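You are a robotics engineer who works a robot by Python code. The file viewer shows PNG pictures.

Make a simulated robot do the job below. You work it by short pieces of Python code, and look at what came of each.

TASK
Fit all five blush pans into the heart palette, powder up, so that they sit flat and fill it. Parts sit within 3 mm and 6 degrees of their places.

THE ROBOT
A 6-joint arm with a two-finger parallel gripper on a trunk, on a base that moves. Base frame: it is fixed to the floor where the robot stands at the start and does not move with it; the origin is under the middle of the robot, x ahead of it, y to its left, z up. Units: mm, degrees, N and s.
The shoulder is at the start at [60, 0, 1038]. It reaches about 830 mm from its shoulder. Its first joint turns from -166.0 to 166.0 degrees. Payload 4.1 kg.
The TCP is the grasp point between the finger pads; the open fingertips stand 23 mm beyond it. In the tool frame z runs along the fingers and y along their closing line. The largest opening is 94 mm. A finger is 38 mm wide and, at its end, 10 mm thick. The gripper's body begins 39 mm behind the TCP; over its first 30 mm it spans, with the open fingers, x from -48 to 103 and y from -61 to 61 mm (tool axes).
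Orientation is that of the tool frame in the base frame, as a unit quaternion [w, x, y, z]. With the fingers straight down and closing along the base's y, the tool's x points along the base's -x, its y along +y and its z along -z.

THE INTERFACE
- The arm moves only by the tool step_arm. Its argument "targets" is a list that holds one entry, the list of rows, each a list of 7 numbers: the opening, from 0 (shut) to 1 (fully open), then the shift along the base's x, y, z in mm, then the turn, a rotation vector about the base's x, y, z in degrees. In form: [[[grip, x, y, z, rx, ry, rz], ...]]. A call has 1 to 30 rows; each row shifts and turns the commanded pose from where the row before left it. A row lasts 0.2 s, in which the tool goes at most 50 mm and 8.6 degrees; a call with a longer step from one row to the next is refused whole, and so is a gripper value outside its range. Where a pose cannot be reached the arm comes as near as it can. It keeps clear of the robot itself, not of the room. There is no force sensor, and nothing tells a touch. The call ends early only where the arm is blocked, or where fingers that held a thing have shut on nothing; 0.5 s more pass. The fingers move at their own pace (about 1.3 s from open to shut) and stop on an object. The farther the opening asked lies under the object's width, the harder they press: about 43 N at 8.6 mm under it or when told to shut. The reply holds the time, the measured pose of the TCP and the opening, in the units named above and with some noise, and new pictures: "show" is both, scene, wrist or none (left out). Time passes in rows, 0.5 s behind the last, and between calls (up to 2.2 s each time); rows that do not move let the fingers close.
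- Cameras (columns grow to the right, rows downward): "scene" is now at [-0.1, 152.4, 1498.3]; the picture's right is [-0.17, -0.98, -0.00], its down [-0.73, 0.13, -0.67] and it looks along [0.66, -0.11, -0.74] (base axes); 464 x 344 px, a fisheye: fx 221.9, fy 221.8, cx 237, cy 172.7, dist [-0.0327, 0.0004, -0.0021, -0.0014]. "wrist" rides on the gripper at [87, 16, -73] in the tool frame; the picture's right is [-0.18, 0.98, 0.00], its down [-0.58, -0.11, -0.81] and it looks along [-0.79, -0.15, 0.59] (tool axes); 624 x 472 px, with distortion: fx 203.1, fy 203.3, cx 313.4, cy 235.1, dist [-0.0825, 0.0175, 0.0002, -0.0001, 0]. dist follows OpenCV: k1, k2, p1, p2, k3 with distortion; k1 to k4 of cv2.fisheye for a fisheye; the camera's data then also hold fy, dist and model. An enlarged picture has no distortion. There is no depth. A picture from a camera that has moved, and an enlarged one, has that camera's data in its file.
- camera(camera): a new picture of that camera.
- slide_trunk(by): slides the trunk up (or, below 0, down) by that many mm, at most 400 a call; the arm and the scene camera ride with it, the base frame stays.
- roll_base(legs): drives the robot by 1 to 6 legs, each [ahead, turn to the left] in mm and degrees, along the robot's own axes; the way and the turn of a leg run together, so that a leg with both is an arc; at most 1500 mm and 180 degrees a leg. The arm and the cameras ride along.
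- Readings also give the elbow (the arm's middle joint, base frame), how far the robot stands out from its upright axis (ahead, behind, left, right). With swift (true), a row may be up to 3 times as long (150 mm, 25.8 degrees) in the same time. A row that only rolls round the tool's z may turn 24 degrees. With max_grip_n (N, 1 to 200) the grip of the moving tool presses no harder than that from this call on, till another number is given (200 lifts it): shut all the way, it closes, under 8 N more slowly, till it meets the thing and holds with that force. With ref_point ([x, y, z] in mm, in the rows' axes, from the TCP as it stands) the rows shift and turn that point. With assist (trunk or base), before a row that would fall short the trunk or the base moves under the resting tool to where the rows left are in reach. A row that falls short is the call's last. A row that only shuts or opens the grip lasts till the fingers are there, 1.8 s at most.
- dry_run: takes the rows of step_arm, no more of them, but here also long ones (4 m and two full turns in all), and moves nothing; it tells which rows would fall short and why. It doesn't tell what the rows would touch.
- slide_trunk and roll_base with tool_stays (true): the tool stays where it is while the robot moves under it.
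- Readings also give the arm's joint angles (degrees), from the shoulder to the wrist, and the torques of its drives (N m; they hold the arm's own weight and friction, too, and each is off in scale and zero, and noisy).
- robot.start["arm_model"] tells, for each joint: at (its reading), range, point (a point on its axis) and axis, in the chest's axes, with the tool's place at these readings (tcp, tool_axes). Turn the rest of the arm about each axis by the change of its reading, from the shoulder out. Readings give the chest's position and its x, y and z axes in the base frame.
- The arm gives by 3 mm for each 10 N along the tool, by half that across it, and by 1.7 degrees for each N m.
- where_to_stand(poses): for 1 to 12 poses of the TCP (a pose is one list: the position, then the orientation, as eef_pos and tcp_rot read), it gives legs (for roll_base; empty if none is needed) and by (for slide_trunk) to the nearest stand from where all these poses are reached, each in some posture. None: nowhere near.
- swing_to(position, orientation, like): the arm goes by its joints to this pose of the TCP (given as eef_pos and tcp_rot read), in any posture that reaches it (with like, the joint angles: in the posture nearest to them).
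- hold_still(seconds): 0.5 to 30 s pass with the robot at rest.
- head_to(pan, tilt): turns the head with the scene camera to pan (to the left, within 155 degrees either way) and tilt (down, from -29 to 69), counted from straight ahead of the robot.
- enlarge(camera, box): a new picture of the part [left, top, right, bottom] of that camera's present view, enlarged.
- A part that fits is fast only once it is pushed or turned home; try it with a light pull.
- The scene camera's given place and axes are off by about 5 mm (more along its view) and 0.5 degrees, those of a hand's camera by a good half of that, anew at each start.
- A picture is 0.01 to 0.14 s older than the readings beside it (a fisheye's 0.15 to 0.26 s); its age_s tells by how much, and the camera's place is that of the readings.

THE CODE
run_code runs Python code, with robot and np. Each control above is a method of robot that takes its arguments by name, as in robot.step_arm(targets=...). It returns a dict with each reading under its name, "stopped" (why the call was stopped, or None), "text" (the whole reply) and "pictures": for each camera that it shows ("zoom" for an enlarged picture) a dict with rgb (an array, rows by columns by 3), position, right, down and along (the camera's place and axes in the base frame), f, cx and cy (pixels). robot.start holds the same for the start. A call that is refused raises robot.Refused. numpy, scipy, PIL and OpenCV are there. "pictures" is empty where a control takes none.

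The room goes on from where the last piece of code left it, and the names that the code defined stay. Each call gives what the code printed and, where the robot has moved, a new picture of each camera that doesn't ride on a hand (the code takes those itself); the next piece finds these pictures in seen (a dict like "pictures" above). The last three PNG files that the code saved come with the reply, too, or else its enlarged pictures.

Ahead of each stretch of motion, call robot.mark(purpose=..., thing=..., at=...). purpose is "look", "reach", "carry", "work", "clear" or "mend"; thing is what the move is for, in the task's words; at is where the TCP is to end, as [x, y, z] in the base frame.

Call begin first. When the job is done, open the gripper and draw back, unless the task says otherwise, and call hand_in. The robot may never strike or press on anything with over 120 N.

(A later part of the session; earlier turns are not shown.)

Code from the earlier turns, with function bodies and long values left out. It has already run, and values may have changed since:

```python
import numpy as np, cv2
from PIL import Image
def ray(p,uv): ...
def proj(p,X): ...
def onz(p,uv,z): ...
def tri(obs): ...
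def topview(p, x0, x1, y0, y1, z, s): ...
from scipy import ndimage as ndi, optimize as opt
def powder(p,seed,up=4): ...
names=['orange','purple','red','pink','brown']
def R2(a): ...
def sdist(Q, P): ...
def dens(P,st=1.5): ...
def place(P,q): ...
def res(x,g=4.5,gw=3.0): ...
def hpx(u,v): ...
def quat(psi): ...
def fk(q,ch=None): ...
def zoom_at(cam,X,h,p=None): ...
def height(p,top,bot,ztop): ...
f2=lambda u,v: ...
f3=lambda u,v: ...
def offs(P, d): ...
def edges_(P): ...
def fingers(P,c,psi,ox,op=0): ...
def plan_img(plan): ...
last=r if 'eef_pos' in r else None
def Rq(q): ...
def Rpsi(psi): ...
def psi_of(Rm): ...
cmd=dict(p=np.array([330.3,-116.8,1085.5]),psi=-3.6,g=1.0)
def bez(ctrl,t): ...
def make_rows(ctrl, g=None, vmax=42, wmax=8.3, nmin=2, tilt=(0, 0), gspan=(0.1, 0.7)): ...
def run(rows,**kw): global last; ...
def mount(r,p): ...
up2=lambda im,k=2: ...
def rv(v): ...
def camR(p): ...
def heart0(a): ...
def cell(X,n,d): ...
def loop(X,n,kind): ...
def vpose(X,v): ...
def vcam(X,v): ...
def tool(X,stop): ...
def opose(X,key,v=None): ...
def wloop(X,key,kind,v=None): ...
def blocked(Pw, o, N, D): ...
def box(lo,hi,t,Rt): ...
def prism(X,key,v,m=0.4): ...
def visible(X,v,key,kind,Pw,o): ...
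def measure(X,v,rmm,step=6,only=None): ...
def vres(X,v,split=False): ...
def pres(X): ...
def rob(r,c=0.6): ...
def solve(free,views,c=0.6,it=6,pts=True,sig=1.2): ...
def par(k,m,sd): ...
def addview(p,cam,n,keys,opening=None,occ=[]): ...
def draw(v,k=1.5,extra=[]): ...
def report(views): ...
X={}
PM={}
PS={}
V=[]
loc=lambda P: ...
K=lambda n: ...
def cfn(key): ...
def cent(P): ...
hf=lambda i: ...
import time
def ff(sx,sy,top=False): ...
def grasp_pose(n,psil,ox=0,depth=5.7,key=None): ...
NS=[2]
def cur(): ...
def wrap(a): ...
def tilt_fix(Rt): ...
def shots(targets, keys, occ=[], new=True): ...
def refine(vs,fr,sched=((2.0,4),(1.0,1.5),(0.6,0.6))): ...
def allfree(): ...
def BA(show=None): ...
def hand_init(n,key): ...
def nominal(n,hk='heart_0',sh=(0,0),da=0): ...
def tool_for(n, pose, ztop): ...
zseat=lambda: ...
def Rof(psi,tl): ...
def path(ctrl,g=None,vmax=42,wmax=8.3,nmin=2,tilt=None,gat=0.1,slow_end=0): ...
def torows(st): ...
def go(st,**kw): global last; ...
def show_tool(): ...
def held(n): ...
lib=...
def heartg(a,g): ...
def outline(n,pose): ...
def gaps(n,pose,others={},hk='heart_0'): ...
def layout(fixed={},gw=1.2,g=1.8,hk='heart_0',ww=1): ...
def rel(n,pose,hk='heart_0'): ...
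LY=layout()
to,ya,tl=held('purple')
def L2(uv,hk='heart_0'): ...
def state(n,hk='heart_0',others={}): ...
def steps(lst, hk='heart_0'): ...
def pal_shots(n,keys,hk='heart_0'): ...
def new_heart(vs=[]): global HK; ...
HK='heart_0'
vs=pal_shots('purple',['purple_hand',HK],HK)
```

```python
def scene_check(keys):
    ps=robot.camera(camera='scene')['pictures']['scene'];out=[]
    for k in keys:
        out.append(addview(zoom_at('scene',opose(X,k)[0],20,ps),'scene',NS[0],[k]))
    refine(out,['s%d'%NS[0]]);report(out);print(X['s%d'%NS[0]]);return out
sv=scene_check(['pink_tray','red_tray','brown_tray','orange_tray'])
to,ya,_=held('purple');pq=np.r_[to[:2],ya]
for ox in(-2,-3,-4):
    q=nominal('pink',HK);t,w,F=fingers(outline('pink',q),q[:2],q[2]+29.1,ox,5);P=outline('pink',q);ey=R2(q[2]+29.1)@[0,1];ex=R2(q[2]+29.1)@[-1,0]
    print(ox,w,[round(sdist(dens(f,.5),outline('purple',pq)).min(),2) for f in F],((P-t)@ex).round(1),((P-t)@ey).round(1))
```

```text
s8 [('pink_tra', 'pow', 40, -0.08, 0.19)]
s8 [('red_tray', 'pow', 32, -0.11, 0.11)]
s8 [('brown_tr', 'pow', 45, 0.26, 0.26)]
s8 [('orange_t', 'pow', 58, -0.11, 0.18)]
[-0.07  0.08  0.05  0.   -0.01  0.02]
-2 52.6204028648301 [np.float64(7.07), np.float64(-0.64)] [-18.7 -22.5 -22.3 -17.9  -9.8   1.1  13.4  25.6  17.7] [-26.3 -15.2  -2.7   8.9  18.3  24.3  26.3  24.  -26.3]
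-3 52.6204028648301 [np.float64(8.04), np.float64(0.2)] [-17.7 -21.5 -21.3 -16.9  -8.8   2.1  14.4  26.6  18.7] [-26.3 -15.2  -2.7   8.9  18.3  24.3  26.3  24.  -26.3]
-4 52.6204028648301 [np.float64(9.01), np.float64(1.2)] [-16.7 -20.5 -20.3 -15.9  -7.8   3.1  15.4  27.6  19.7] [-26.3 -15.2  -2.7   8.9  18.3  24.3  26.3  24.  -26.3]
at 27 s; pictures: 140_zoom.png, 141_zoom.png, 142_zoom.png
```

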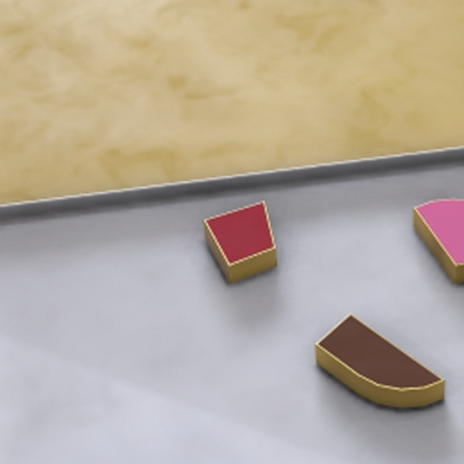

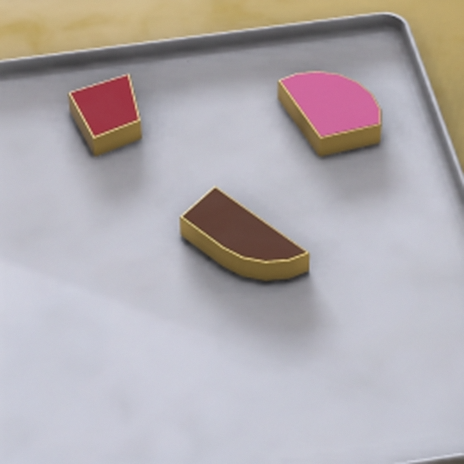

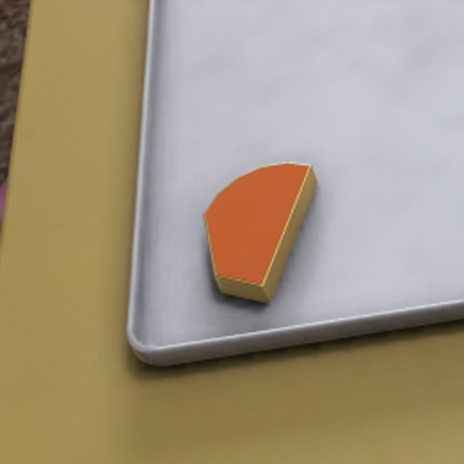

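```python
def hop(tgt,psi,g=None,tilt=None,h=45,gat=0.15,fine=(9,4.5,1.5,0),up=(3,8)):
    # rise, arc over, and come down slowly on tgt
    c0=dict(cmd);pre=[dict(cmd,p=cmd['p']+[0,0,u]) for u in up]
    if pre: cmd.update(pre[-1])
    p0=cmd['p'];e=tgt+[0,0,fine[0]];zt_=max(p0[2],e[2])+h;a=cmd['psi']
    st=path([[p0[0],p0[1],zt_,a],[p0[0],p0[1],zt_,a],[e[0],e[1],zt_,psi],[e[0],e[1],zt_,psi],[*e,psi]],g=g,tilt=tilt,gat=gat)
    cmd.update(c0)
    return pre+st+[dict(st[-1],p=tgt+[0,0,f]) for f in fine[1:]]
robot.mark(purpose='clear',thing='purple blush pan',at=[677.5,-121.5,838])
st=steps([[0,-.7,0]],HK);st.append(dict(st[-1],g=0.51))
r=go(st)
par('purple_pal1',pq,3);new_heart();vs=pal_shots('purple',['purple_pal1',HK],HK)
refine(vs,['w9',HK,'purple_pal1','dz']);report(vs);show_tool();print(rel('purple',X['purple_pal1'],HK),X['dz'],X[HK],gaps('purple',X['purple_pal1'],{},HK))
Image.fromarray(np.hstack([draw(v,1.4) for v in vs[:2]])).save('a.png')
gp,gpsi,w=grasp_pose('pink',29.1,ox=-4.5,depth=5.2);print(gp,gpsi,w)
st=hop(gp-[2.2,0.2,-1.2],gpsi,g=0.73,tilt=(-0.2,0),h=30,fine=(14,7,2.5,0),up=(4,))
print(np.array([[*a['p'],a['psi'],a['g']] for a in st]),robot.dry_run(targets=[torows(st)])['text'])
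```

```text
n 2 cmd [ 675.99 -120.89  839.17] -48.53 [-0.1  0.2] meas [677.8, -121.5, 837.4] -48.67 tilt [0. 0.] open 47.4 stopped None 
  q [16.7, 58.8, 0.0, 66.6, -0.3, 55.4, 28.5] tq [-0.68, -18.63, -0.46, -6.08, -0.09, -0.01, 0.13] chest [72.2, 84.5, 1041.3] t 28.0
stop 9 tool [ 678.17 -121.25  837.  ] -48.61 [0.02 0.16] off [ 2.18 -0.36 -2.17] -0.08
w9 [('purple_p', 'pow', 89, 0.01, 0.08), ('purple_p', 'bot', 31, 0.09, 0.09), ('heart_3', 'in', 25, 0.14, 0.16), ('heart_3', 'out', 29, 0.05, 0.17), ('heart_3', 'floor', 38, -0.21, 0.23)]
w9 [('purple_p', 'pow', 106, 0.01, 0.06), ('purple_p', 'bot', 23, -0.04, 0.07), ('heart_3', 'out', 20, 0.03, 0.06), ('heart_3', 'floor', 42, -0.09, 0.27)]
w9 [('purple_p', 'pow', 10, 0.11, 0.15), ('purple_p', 'bot', 18, -0.06, 0.09), ('heart_3', 'in', 49, -0.05, 0.17), ('heart_3', 'out', 20, 0.19, 0.25), ('heart_3', 'floor', 9, -0.27, 0.27)]
w9 [('heart_3', 'in', 16, 0.01, 0.17), ('heart_3', 'out', 43, 0.0, 0.31), ('heart_3', 'floor', 32, 0.13, 0.17)]
TOOL [ 678.07 -121.45  837.62] -48.62 [0.02 0.07] off [ 2.08 -0.56 -1.55] -0.09 [ 0.12 -0.13] delta [-0.08 -0.08  0.5  -0.09  0.   -0.01]
[-0.34 -0.03 -0.22] [0.38] [ 705.18 -126.17   41.54] {'wall': 0.29}
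[748.93  21.46 836.47] -87.24214672093922 52.62040286483013
[[ 675.99 -120.89  843.17  -48.53    0.51]
 [ 676.09 -120.69  852.34  -48.58    0.51]
 [ 681.76 -109.29  871.09  -51.69    0.51]
 [ 696.11  -80.45  877.92  -59.54    0.73]
 [ 710.46  -51.62  879.5   -67.39    0.73]
 [ 724.81  -22.79  878.87  -75.25    0.73]
 [ 739.16    6.05  874.66  -83.1     0.73]
 [ 746.51   20.81  860.81  -87.12    0.73]
 [ 746.73   21.26  851.67  -87.24    0.73]
 [ 746.73   21.26  844.67  -87.24    0.73]
 [ 746.73   21.26  840.17  -87.24    0.73]
 [ 746.73   21.26  837.67  -87.24    0.73]] every row is in reach
at 28 s; pictures: scene, a.png
```

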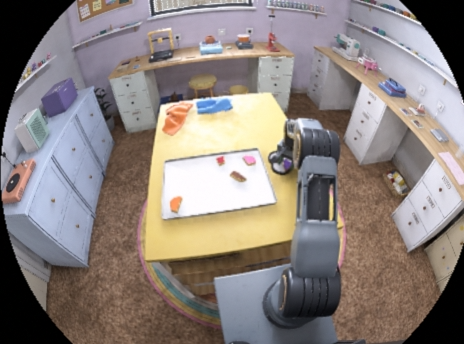

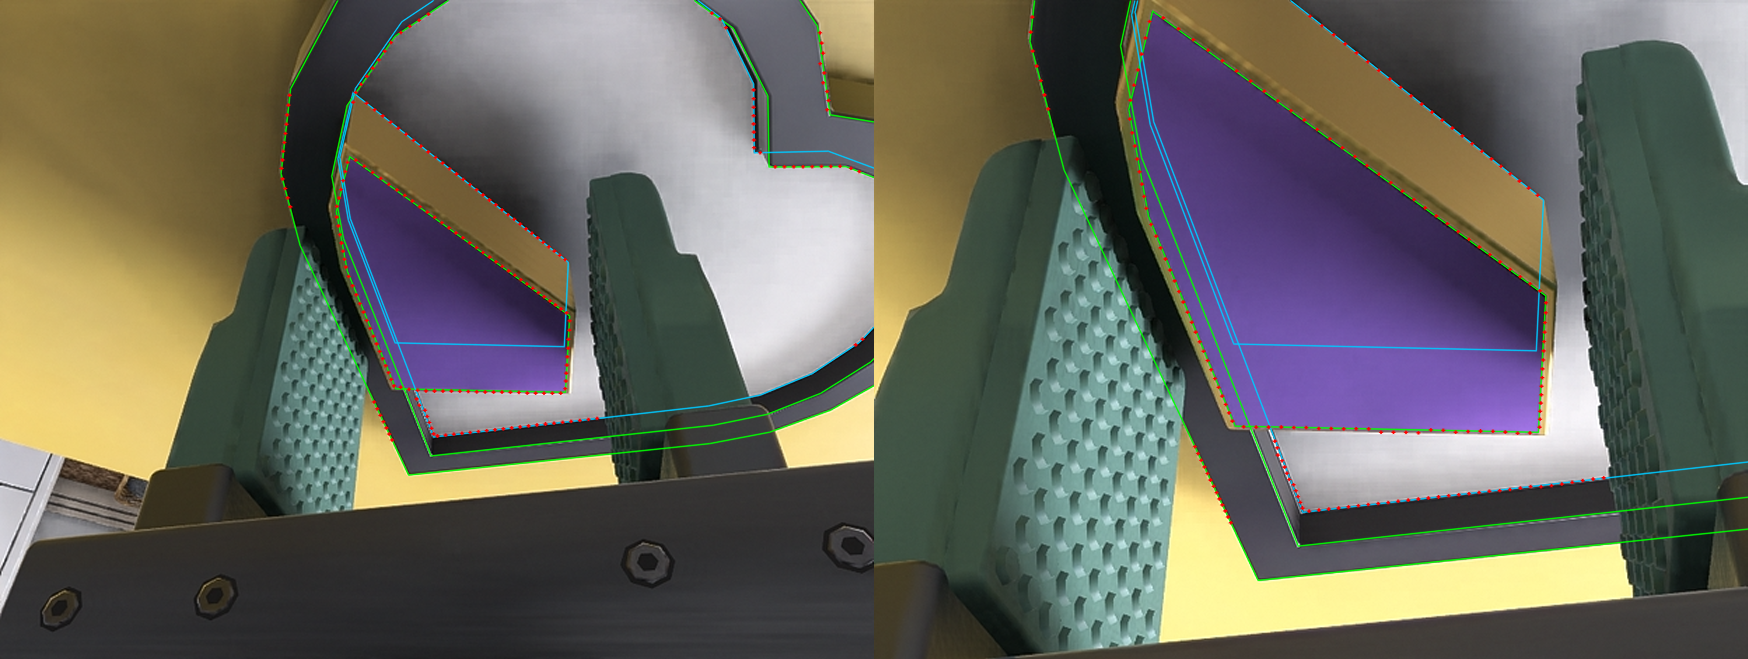

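```python
zseat=lambda:X['zr'][0]-X['depth'][0]+X['h'][0]+X['dz'][0]
robot.mark(purpose='reach',thing='pink blush pan',at=[float(v) for v in gp])
r=go(st)
def tray_shots(n,keys):
    c=np.r_[X[n+'_tray'][:2],815];return shots([(c,85),(c,56)],keys)
vs=tray_shots('pink',['pink_tray'])
W=lambda:'w%d'%NS[0]
refine(vs,[W(),'pink_tray'],((3,8),(2,4),(1,1.5),(.6,.6)));report(vs)
t0=time.time();sd=BA(['a','c','d','h','zt','zr','dz','depth','ok','kp','wrist','pink_tray']);print(time.time()-t0);report(vs)
show_tool();print(grasp_pose('pink',X['ok'][0]-90,ox=-4.5,depth=5.2))
Image.fromarray(np.hstack([draw(v,1.4) for v in vs[:2]])).save('a.png')
```

```text
n 12 cmd [746.73  21.26 837.67] -87.24 [-0.2  0. ] meas [751.2, 20.4, 836.1] -87.25 tilt [-0.24 -0.25] open 68.7 stopped None 
  q [1.9, 68.5, 0.0, 47.8, -0.3, 64.7, 81.8] tq [-0.71, -19.78, -0.48, -6.48, -0.07, -0.07, 0.13] chest [72.2, 84.6, 1041.3] t 30.7
stop 10 tool [750.92  20.58 837.04] -87.14 [-0.21 -0.06] off [ 4.19 -0.68 -0.63] 0.1
w10 [('pink_tra', 'pow', 98, 0.1, 0.21), ('pink_tra', 'bot', 33, -0.05, 0.06)]
w10 [('pink_tra', 'pow', 109, 0.06, 0.19), ('pink_tra', 'bot', 32, -0.23, 0.24)]
a [72.1] [0.12]
c [0.46] [0.05]
d [1.42] [0.05]
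h [14.33] [0.04]
zt [818.64] [0.66]
zr [814.05] [0.68]
dz [0.25] [0.22]
depth [5.52] [0.05]
ok [119.23  14.28] [0.23 0.15]
kp [-142.07  -14.53] [0.08 0.07]
wrist [-1.07  2.45 -0.19  0.03  0.06  0.12] [0.16 0.34 0.77 0.05 0.06 0.05]
pink_tray [ 748.08   25.97 -115.98] [0.37 0.5  0.18]
4.313544988632202
w10 [('pink_tra', 'pow', 98, 0.11, 0.21), ('pink_tra', 'bot', 33, 0.03, 0.08)]
w10 [('pink_tra', 'pow', 109, 0.02, 0.14), ('pink_tra', 'bot', 32, -0.09, 0.11)]
TOOL [750.7   20.31 836.55] -87.16 [-0.17 -0.01] off [ 3.97 -0.94 -1.12] 0.08 [ 0.03 -0.01] delta [-0.23 -0.34 -0.4   0.05 -0.04 -0.03]
(array([749.08,  21.52, 836.24]), np.float64(-86.75784726799448), np.float64(52.788134802789344))
at 31 s; pictures: scene, a.png
```

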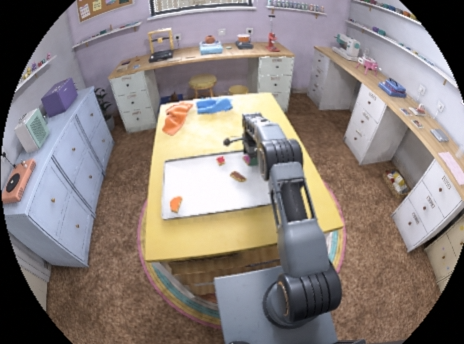

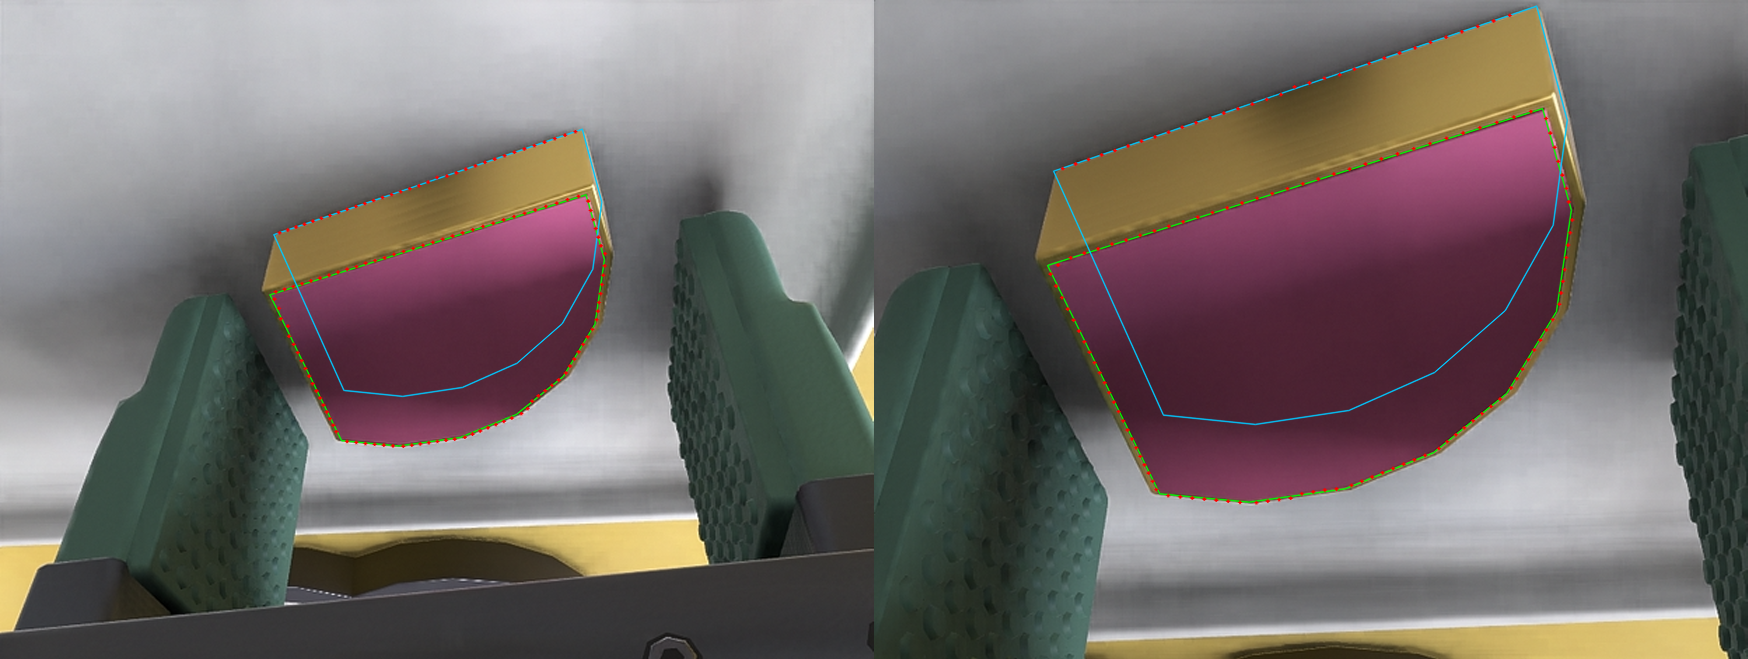

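```python
a=dict(cmd,p=cmd['p']+[-1.5,1.0,-0.7],psi=cmd['psi']+0.4)
r=go([a,dict(a,g=0)],max_grip_n=18)
vs=tray_shots('pink',['pink_hand']);hand_init('pink','pink_tray')
sd=refine(vs,['pink_hand'],((3,8),(2,4),(1,1.5),(.6,.6)));report(vs);print(X['pink_hand'],sd)
Image.fromarray(np.hstack([draw(v,1.4) for v in vs[:2]])).save('a.png')
```

```text
n 2 cmd [745.23  22.26 836.97] -86.84 [-0.2  0. ] meas [750.2, 22.9, 835.5] -86.76 tilt [-0.16 -0.17] open 51.7 stopped None 
  q [1.8, 68.1, 0.0, 48.6, -0.3, 64.1, 81.4] tq [-0.92, -20.12, -0.47, -6.16, -0.1, -0.06, 0.13] chest [72.2, 84.6, 1041.3] t 32.3
stop 11 tool [750.83  20.67 834.77] -86.63 [-0.12 -0.22] off [ 5.6  -1.58 -2.2 ] 0.22
init [ -5.51  -2.4  -16.11   0.13   0.22 -29.36]
w11 [('pink_han', 'pow', 99, 0.11, 0.26), ('pink_han', 'bot', 34, 0.16, 0.19)]
w11 [('pink_han', 'pow', 108, -0.01, 0.17), ('pink_han', 'bot', 32, -0.06, 0.07)]
[ -5.11  -0.76 -16.59  -0.37  -0.03 -29.15] {'pink_hand': array([0.06, 0.03, 0.09, 0.18, 0.1 , 0.11])}
at 32 s; pictures: scene, a.png
```

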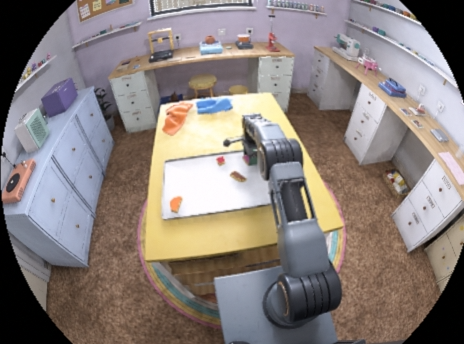

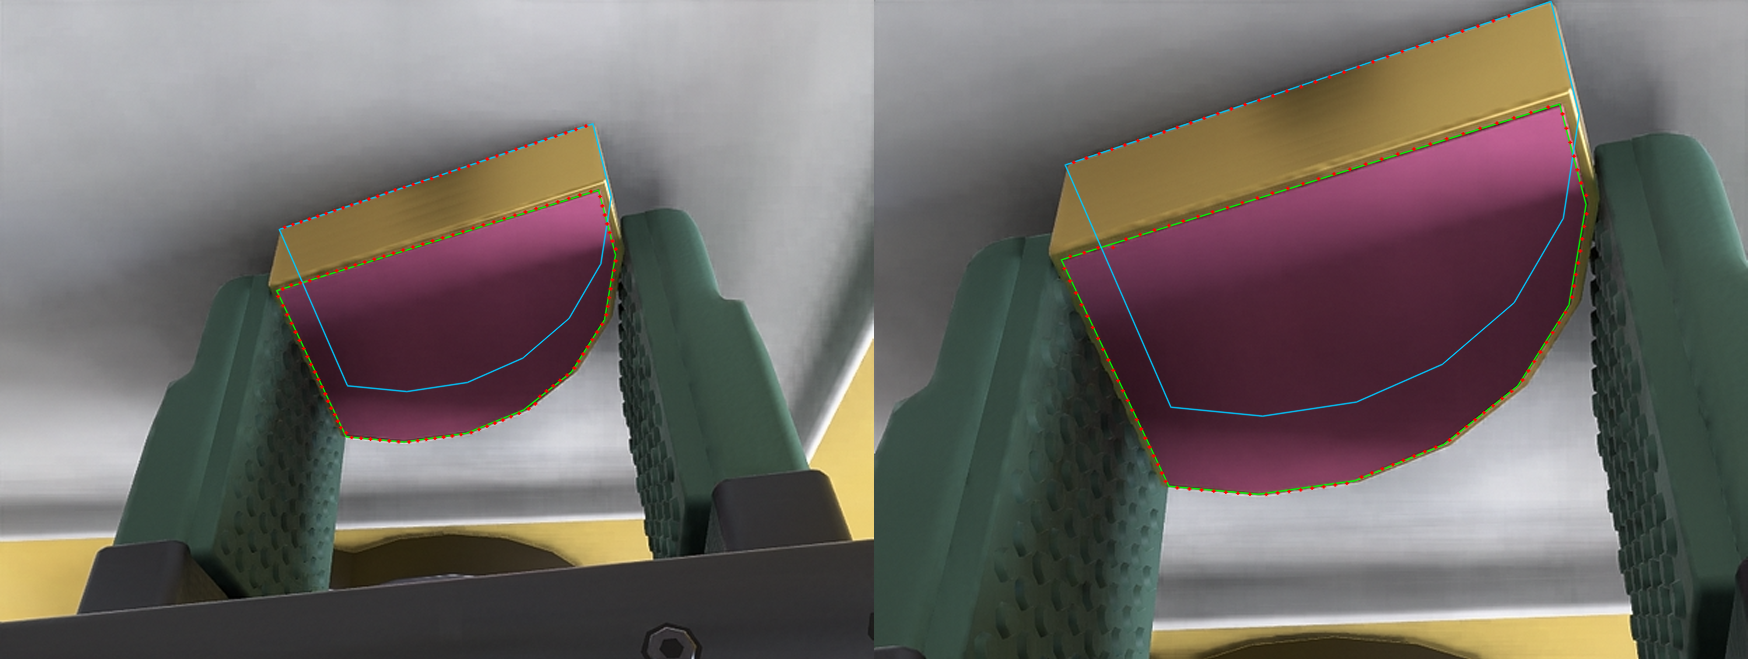

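```python
tp,Rp=tool_for('pink',nominal('pink',HK,sh=np.array([0.79,0.615])*3.8),zseat());ps_=psi_of(Rp);tl=np.degrees(Rp[:2,2]);print(tp,ps_,tl)
OFF=np.array([3,-0.5,-1.5])
st=hop(tp-OFF+[0,0,10.5],ps_,tilt=tl-[0.1,-0.15],h=28,fine=(14,7,2.5,0),up=(4,12,24))
print(len(st),robot.dry_run(targets=[torows(st)])['text']);print(np.array([[*a['p'],a['psi']] for a in st])[::2])
assert len(st)<=30
robot.mark(purpose='carry',thing='pink blush pan',at=[float(v) for v in tool_for('pink',nominal('pink',HK),zseat())[0]])
r=go(st)
def new_pal(n):
    k=n+'_pal%d'%(int(PK[n].split('_pal')[1])+1);par(k,X[PK[n]],3);PK[n]=k;return k
PK={'purple':'purple_pal1'}
def pal_look(n,held_=True,sched=((2.5,5),(1.2,1.5),(.6,.6)),img=True):
    new_heart();keys=([n+'_hand'] if held_ else [])+[HK]+[new_pal(m) for m in list(PK)]
    Lh=wloop(X,HK,'in');pn=np.r_[nominal(n,HK)[:2],max(zseat(),last['eef_pos'][2]-18)]
    vs=shots([(pn,100),(pn,60),(Lh[14],58),(Lh[6],58),(Lh[0]*.7+Lh[10]*.3,58)],keys)
    sp=PS[W()].copy();PS[W()]=np.array([2,2,1.5,.12,.12,.4])
    refine(vs,[W()]+keys[:1]*held_,sched[:2]);PS[W()]=sp
    sd=refine(vs,[W()]+keys,((1.2,1.5),(.8,.8),(.6,.6)))
    tot={}
    for v in vs:
        for o,r_ in zip(v['obs'],vres(X,v,True)): tot.setdefault((o[0],o[1]),[]).extend(r_)
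    print({k[0]+':'+k[1]:(len(a),round(float(np.median(a)),2),round(float(np.median(np.abs(a))),2)) for k,a in tot.items()})
    show_tool();print('heart',X[HK])
    oth={m:X[k] for m,k in PK.items()}
    for m in oth: print(' ',m,rel(m,oth[m],HK),gaps(m,oth[m],{a:b for a,b in oth.items() if a!=m},HK))
    if held_: state(n,HK,oth)
    if img: Image.fromarray(np.hstack([draw(v,1.4) for v in vs[:2]])).save('a.png')
    return vs
vs=pal_look('pink')
```

```text
[678.47 -77.36 839.71] 70.6785054768267 [-0.36  0.09]
28 every row is in reach
[[745.23  22.26 840.97 -86.84]
 [745.23  22.26 860.97 -86.84]
 [742.85  18.87 880.36 -81.46]
 [735.64   8.63 887.32 -65.19]
 [728.43  -1.61 889.86 -48.91]
 [721.23 -11.85 891.12 -32.64]
 [714.02 -22.09 891.71 -16.37]
 [706.81 -32.33 891.79  -0.09]
 [699.61 -42.57 891.4   16.18]
 [692.4  -52.8  890.39  32.45]
 [685.19 -63.04 888.29  48.72]
 [677.98 -73.28 882.52  65.  ]
 [675.47 -76.86 865.71  70.68]
 [675.47 -76.86 854.21  70.68]]
n 28 cmd [675.47 -76.86 851.71] 70.68 [-0.46  0.24] meas [679.6, -75.8, 850.3] 70.78 tilt [-0.39  0.15] open 51.7 stopped None 
  q [12.4, 55.1, 0.0, 71.3, -0.2, 54.7, -86.6] tq [-0.15, -18.17, -0.52, -6.15, -0.09, -0.1, 0.07] chest [72.3, 84.6, 1041.3] t 38.2
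stop 12 tool [677.88 -75.54 848.94] 70.73 [-0.37  0.09] off [ 2.42  1.31 -2.77] 0.05
{'pink_hand:pow': (346, 0.07, 0.37), 'pink_hand:bot': (105, -0.13, 0.26), 'heart_4:in': (25, -0.0, 0.07), 'heart_4:out': (122, 0.11, 0.38), 'heart_4:floor': (111, 0.01, 0.17), 'purple_pal2:pow': (220, -0.2, 0.25)}
TOOL [677.82 -75.57 850.43] 70.73 [-0.49  0.12] off [ 2.35  1.29 -1.28] 0.05 [-0.03 -0.12] delta [ 0.08 -0.05  1.55  0.02  0.12 -0.  ]
heart [ 704.22 -125.57   41.68]
  purple [-0.39 -0.03 -0.32] {'wall': 0.18}
HELD pink rel [ 4.02  2.99 -0.29] above seat 10.74 tilt [-0.05  0.4 ] tips over rim 13.59 {'wall': -4.36, 'purple': 5.73} hand [ -5.16  -0.68 -16.58  -0.69   0.3  -29.34]
at 38 s; pictures: scene, a.png
```

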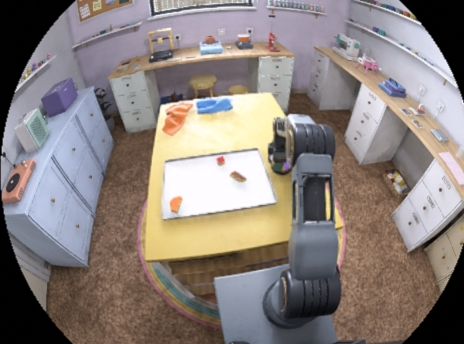

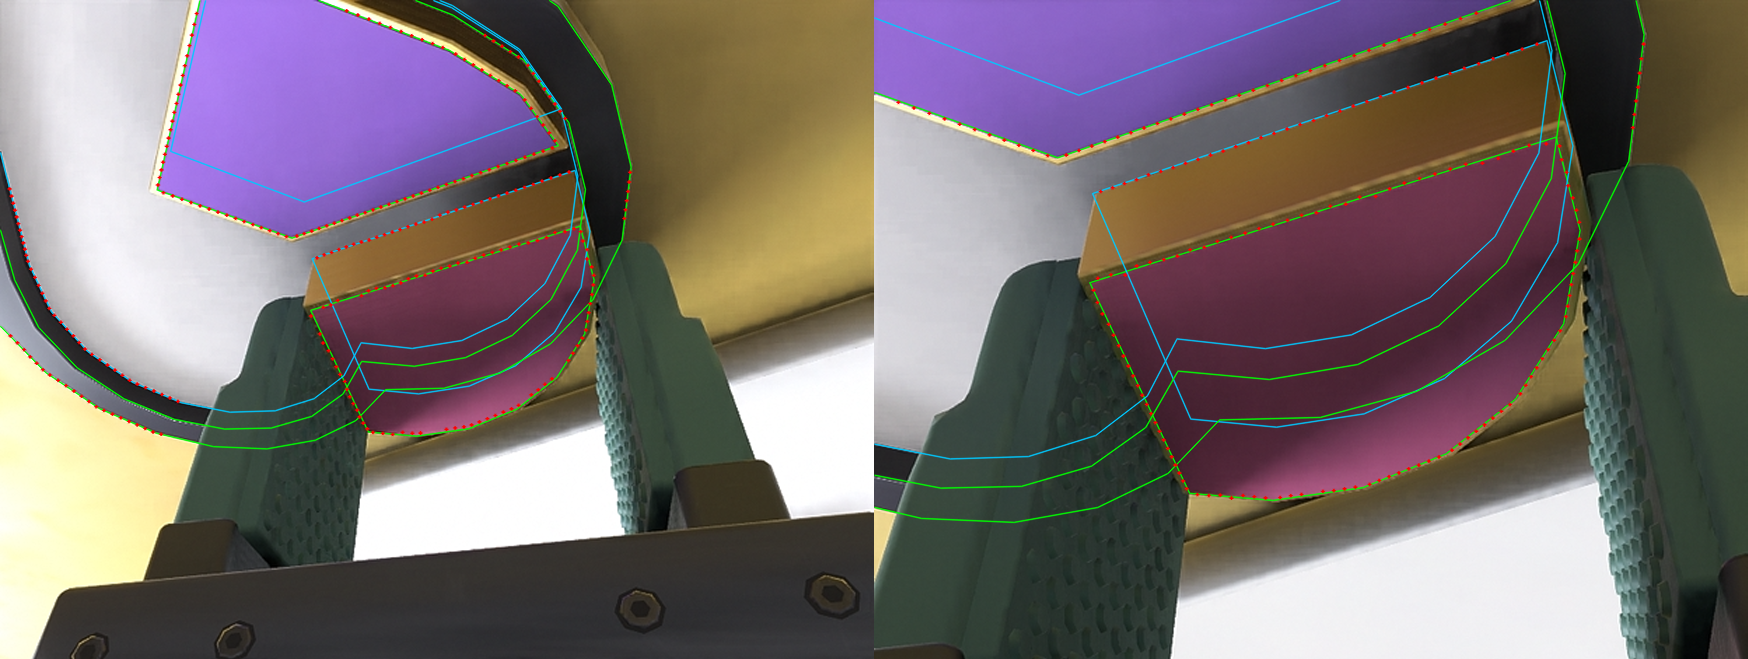

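```python
lib=lib.replace("max(2.5,0.22*gg.max())","max(3.5,0.4*gg.max())");exec(lib)
for v in V:
    if any(k.startswith('pink') for k in v['keys']): measure(X,v,0.7)
def BA(show=None):
    VV=[v for v in V if v['keys'] and v.get('obs')]
    sd=solve(allfree(),VV,it=4)
    print({k:X[k].round(2).tolist() for k in (show or ['a','c','cf','d','h','zt','zr','dz','depth','wall','wrist'])});return sd
def summary(n=None):
    oth={m:X[k] for m,k in PK.items()}
    for m in oth: print(' ',m,rel(m,oth[m],HK),gaps(m,oth[m],{a:b for a,b in oth.items() if a!=m},HK))
    if n: return state(n,HK,oth)
def best(n,gw=1.3,g=1.3):
    oth={m:X[k] for m,k in PK.items()};Hh=wloop(X,HK,'in')[:,:2];D0=dens(loop(X,n,'top')[:,:2],4);O=[outline(m,q) for m,q in oth.items()]
    def f(x):
        D=place(D0,x);return np.concatenate([np.maximum(0,sdist(D,Hh)+gw)**3]+[np.maximum(0,g-sdist(D,P))**3 for P in O])
    q=opt.least_squares(f,nominal(n,HK)).x;print('best',rel(n,q,HK),gaps(n,q,oth,HK));return rel(n,q,HK)
sd=BA();report(vs);show_tool();cr,cz=summary('pink');b=best('pink')
Image.fromarray(np.vstack([np.hstack([draw(v,1.4) for v in vs[1:3]]),np.hstack([draw(v,1.4) for v in vs[3:5]])])).save('a.png')
```

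```text
{'a': [72.14], 'c': [0.46], 'cf': [-0.29], 'd': [1.44], 'h': [14.35], 'zt': [818.64], 'zr': [813.8], 'dz': [0.25], 'depth': [5.54], 'wall': [8.32], 'wrist': [-1.07, 2.53, -0.22, 0.05, 0.06, 0.13]}
w12 [('pink_han', 'pow', 67, -0.11, 0.56), ('pink_han', 'bot', 32, 0.26, 0.32), ('heart_4', 'in', 12, 0.03, 0.09), ('heart_4', 'out', 27, -0.15, 0.15), ('heart_4', 'floor', 36, 0.18, 0.18), ('purple_p', 'pow', 91, -0.17, 0.17)]
w12 [('pink_han', 'pow', 95, -0.02, 0.15), ('pink_han', 'bot', 34, -0.15, 0.28), ('heart_4', 'out', 7, -0.01, 0.13), ('purple_p', 'pow', 41, 0.01, 0.14)]
w12 [('pink_han', 'pow', 98, 0.02, 0.14), ('pink_han', 'bot', 34, -0.07, 0.22), ('heart_4', 'out', 7, 0.03, 0.1), ('purple_p', 'pow', 32, 0.03, 0.1)]
w12 [('pink_han', 'pow', 44, 0.04, 0.14), ('pink_han', 'bot', 1, -0.3, 0.3), ('heart_4', 'out', 40, -0.04, 0.35), ('heart_4', 'floor', 33, 0.04, 0.07)]
w12 [('pink_han', 'bot', 4, -0.03, 0.21), ('heart_4', 'in', 12, 0.03, 0.09), ('heart_4', 'out', 40, 0.5, 0.84), ('heart_4', 'floor', 42, -0.27, 0.27), ('purple_p', 'pow', 56, -0.03, 0.18)]
TOOL [677.89 -75.59 850.1 ] 70.72 [-0.44  0.1 ] off [ 2.42  1.27 -1.61] 0.04 [ 0.02 -0.14] delta [ 0.07 -0.05  1.2   0.    0.07 -0.01]
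  purple [-0.41 -0.08 -0.33] {'wall': 0.18}
HELD pink rel [ 4.03  3.07 -0.24] above seat 10.59 tilt [-0.16  0.15] tips over rim 13.51 {'wall': -4.39, 'purple': 5.83} hand [ -5.14  -0.67 -16.64  -0.64   0.03 -29.31]
best [ 0.15 -0.29 -0.5 ] {'wall': 0.58, 'purple': 0.68}
at 38 s; pictures: a.png
```

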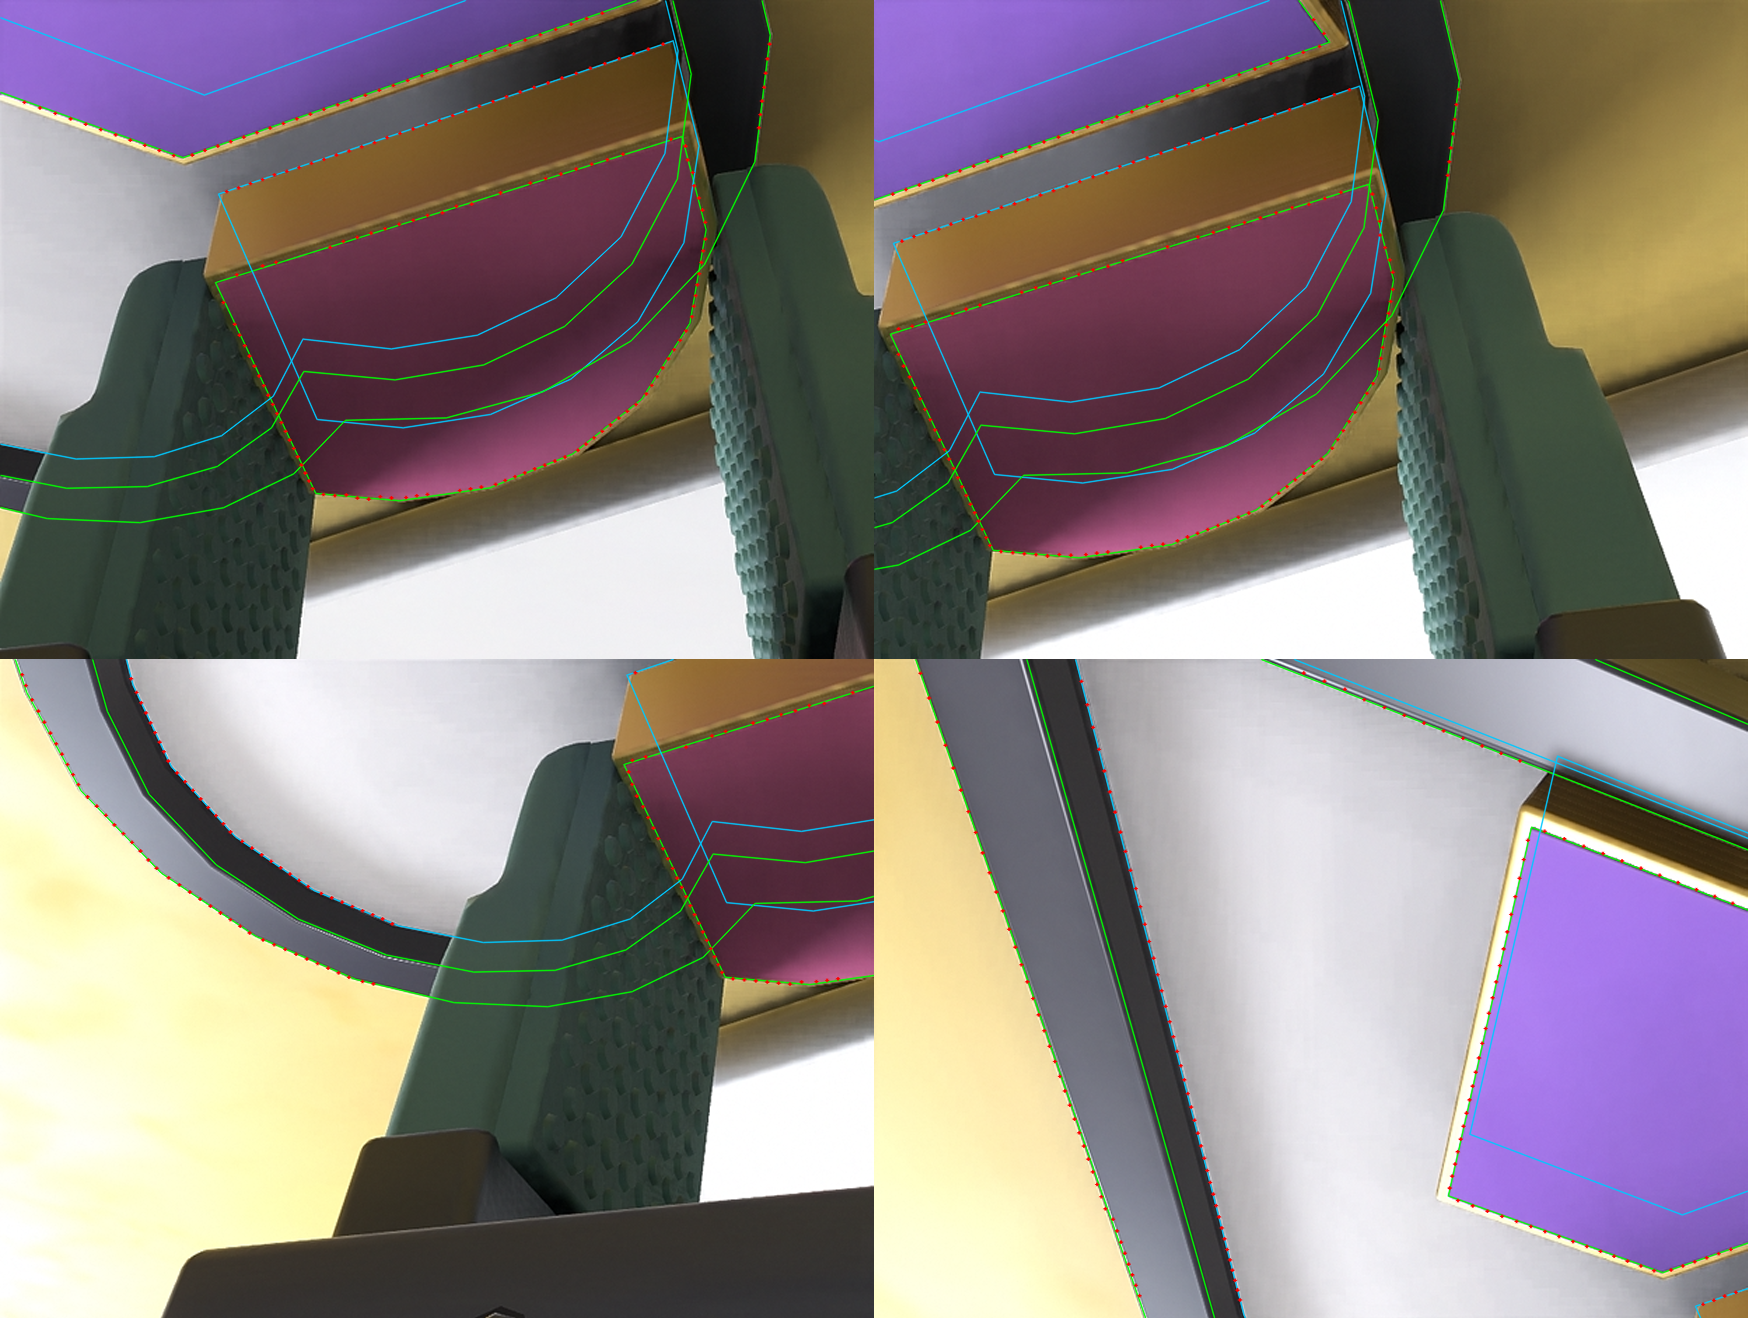

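```python
d=np.array([0.05,-0.35])-cr[:2]
r=go(steps([[*(d*.4),-1],[*(d*.8),-2.2],[*d,-3]],HK))
vs=pal_look('pink');b=best('pink')
```

```text
n 3 cmd [674.77 -82.06 848.71] 70.68 [-0.46  0.24] meas [676.5, -80.2, 847.4] 70.72 tilt [-0.23  0.12] open 51.7 stopped None 
  q [12.9, 55.3, 0.0, 71.4, -0.2, 54.4, -87.1] tq [-0.42, -18.15, -0.48, -5.8, -0.1, -0.1, 0.08] chest [72.2, 84.5, 1041.3] t 38.9
stop 13 tool [677.05 -81.43 847.85] 70.63 [-0.35  0.09] off [ 2.28  0.63 -0.86] -0.05
{'pink_hand:pow': (325, -0.02, 0.18), 'heart_5:in': (33, 0.04, 0.1), 'heart_5:out': (101, -0.02, 0.37), 'heart_5:floor': (106, -0.01, 0.19), 'purple_pal3:pow': (239, -0.03, 0.11)}
TOOL [676.91 -81.35 847.5 ] 70.63 [-0.42  0.08] off [ 2.14  0.71 -1.21] -0.05 [ 0.04 -0.17] delta [-0.04  0.09 -0.28 -0.01  0.07  0.  ]
heart [ 704.88 -126.83   41.6 ]
  purple [-0.38 -0.08 -0.35] {'wall': 0.2}
HELD pink rel [-0.21  0.66 -0.29] above seat 8.03 tilt [-0.11 -0.01] tips over rim 10.91 {'wall': -0.11, 'purple': 0.99} hand [ -5.15  -0.68 -16.61  -0.53  -0.11 -29.32]
best [ 0.16 -0.29 -0.51] {'wall': 0.57, 'purple': 0.67}
at 39 s; pictures: scene, a.png
```

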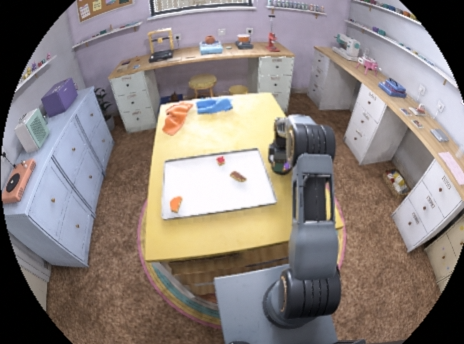

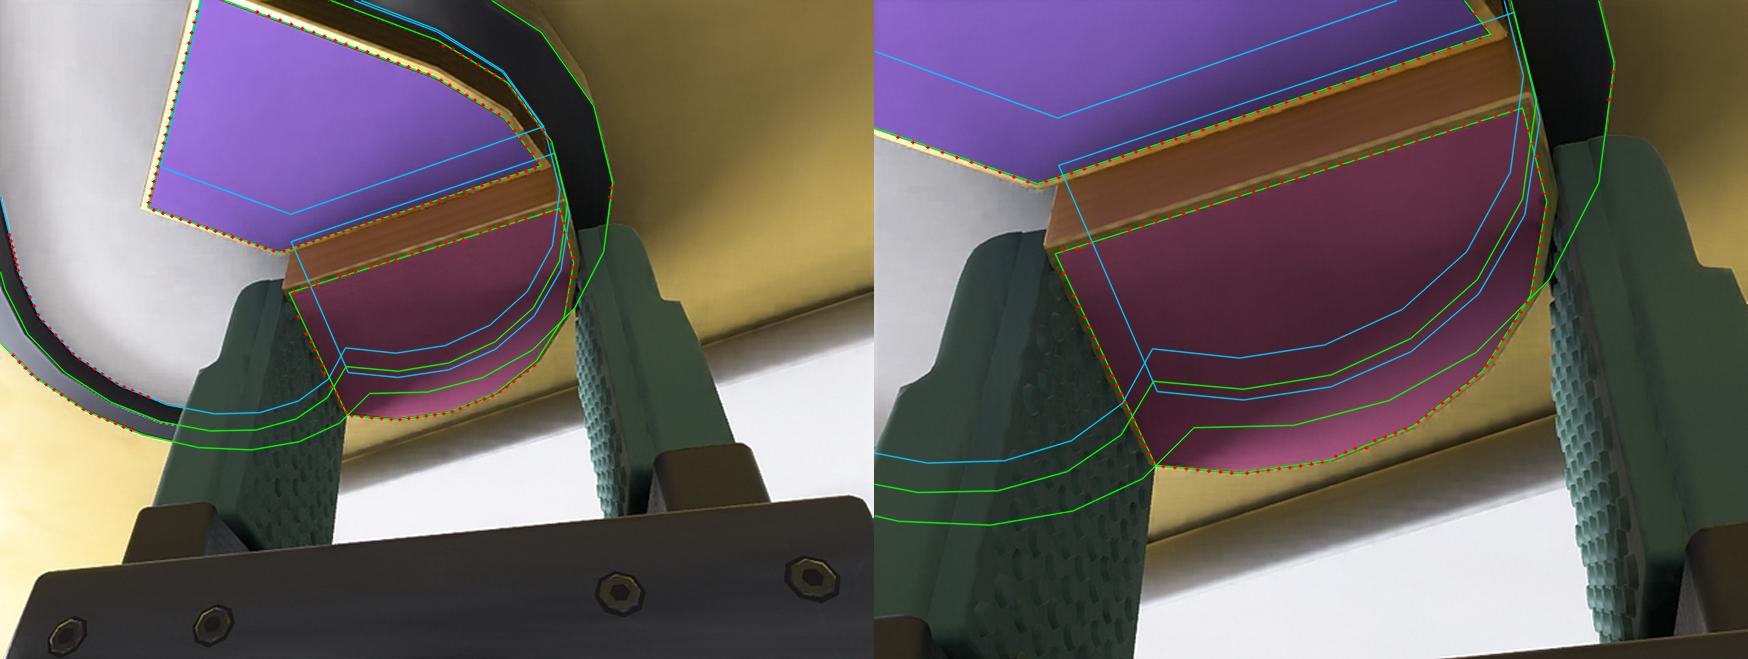

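```python
r=go(steps([[.3,-1.0,-0.8],[.35,-1.2,-2],[.35,-1.2,-3.5],[.35,-1.2,-5],[.35,-1.2,-6.3]],HK))
vs=pal_look('pink')
```

```text
n 5 cmd [675.83 -82.72 842.41] 70.68 [-0.46  0.24] meas [677.9, -82.3, 840.6] 70.72 tilt [-0.23  0.12] open 51.7 stopped None 
  q [13.1, 56.2, 0.0, 70.9, -0.2, 54.0, -87.2] tq [-0.26, -18.57, -0.47, -5.87, -0.08, -0.1, 0.07] chest [72.2, 84.6, 1041.3] t 40.4
stop 14 tool [677.78 -82.38 841.78] 70.8 [-0.45  0.02] off [ 1.95  0.34 -0.63] 0.13
{'pink_hand:pow': (329, -0.02, 0.15), 'heart_6:in': (28, -0.07, 0.17), 'heart_6:out': (128, 0.05, 0.31), 'heart_6:floor': (104, -0.06, 0.11), 'purple_pal4:pow': (241, -0.0, 0.12)}
TOOL [677.85 -82.38 841.14] 70.8 [-0.38  0.04] off [ 2.02  0.34 -1.27] 0.12 [ 0.08 -0.2 ] delta [-0.03 -0.03 -0.72  0.02 -0.07 -0.  ]
heart [ 705.01 -126.2    41.71]
  purple [-0.42 -0.75  0.11] {'wall': 0.24}
HELD pink rel [-0.62 -1.18 -0.19] above seat 1.7 tilt [-0.14  0.04] tips over rim 4.55 {'wall': 0.77, 'purple': -0.05} hand [ -5.17  -0.68 -16.59  -0.52  -0.1  -29.28]
at 40 s; pictures: scene, a.png
```

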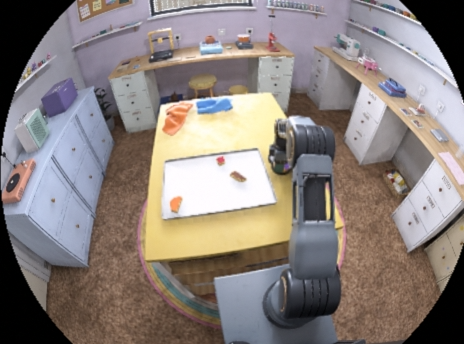

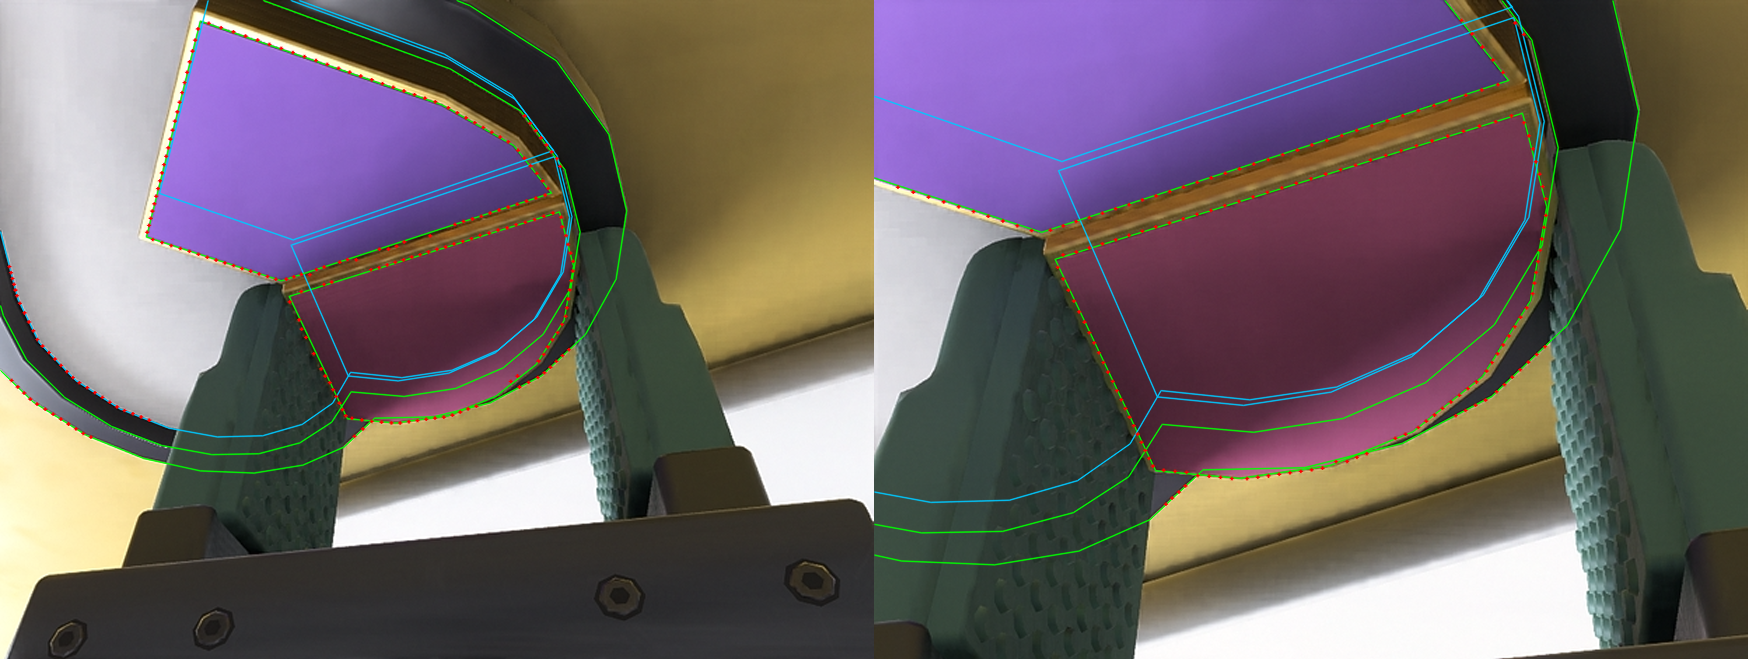

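```python
r=go(steps([[.4,1.1,-0.7],[.7,1.9,-1.5]],HK))
vs=pal_look('pink')
```

```text
n 2 cmd [675.09 -80.84 840.91] 70.68 [-0.46  0.24] meas [677.0, -81.1, 839.8] 70.72 tilt [-0.23  0.12] open 51.7 stopped None 
  q [12.9, 56.3, 0.0, 71.0, -0.2, 53.7, -87.1] tq [-0.76, -18.38, -0.51, -5.61, -0.02, -0.08, 0.07] chest [72.2, 84.5, 1041.3] t 41.1
stop 15 tool [677.84 -80.5  839.96] 70.65 [-0.33  0.01] off [ 2.75  0.33 -0.95] -0.02
{'pink_hand:pow': (323, -0.02, 0.15), 'heart_7:in': (25, -0.08, 0.13), 'heart_7:out': (124, 0.12, 0.27), 'heart_7:floor': (101, -0.08, 0.13), 'purple_pal5:pow': (244, -0.02, 0.12)}
TOOL [677.86 -80.52 839.51] 70.65 [-0.32  0.04] off [ 2.77  0.32 -1.4 ] -0.02 [ 0.14 -0.2 ] delta [-0.   -0.05 -0.5   0.03 -0.02 -0.  ]
heart [ 705.02 -125.58   41.56]
  purple [-0.43 -0.76  0.11] {'wall': 0.23}
HELD pink rel [ 0.09 -0.21 -0.22] above seat 0.04 tilt [-0.29  0.05] tips over rim 2.92 {'wall': 0.59, 'purple': 1.11} hand [ -5.15  -0.66 -16.61  -0.6   -0.11 -29.31]
at 41 s; pictures: scene, a.png
```

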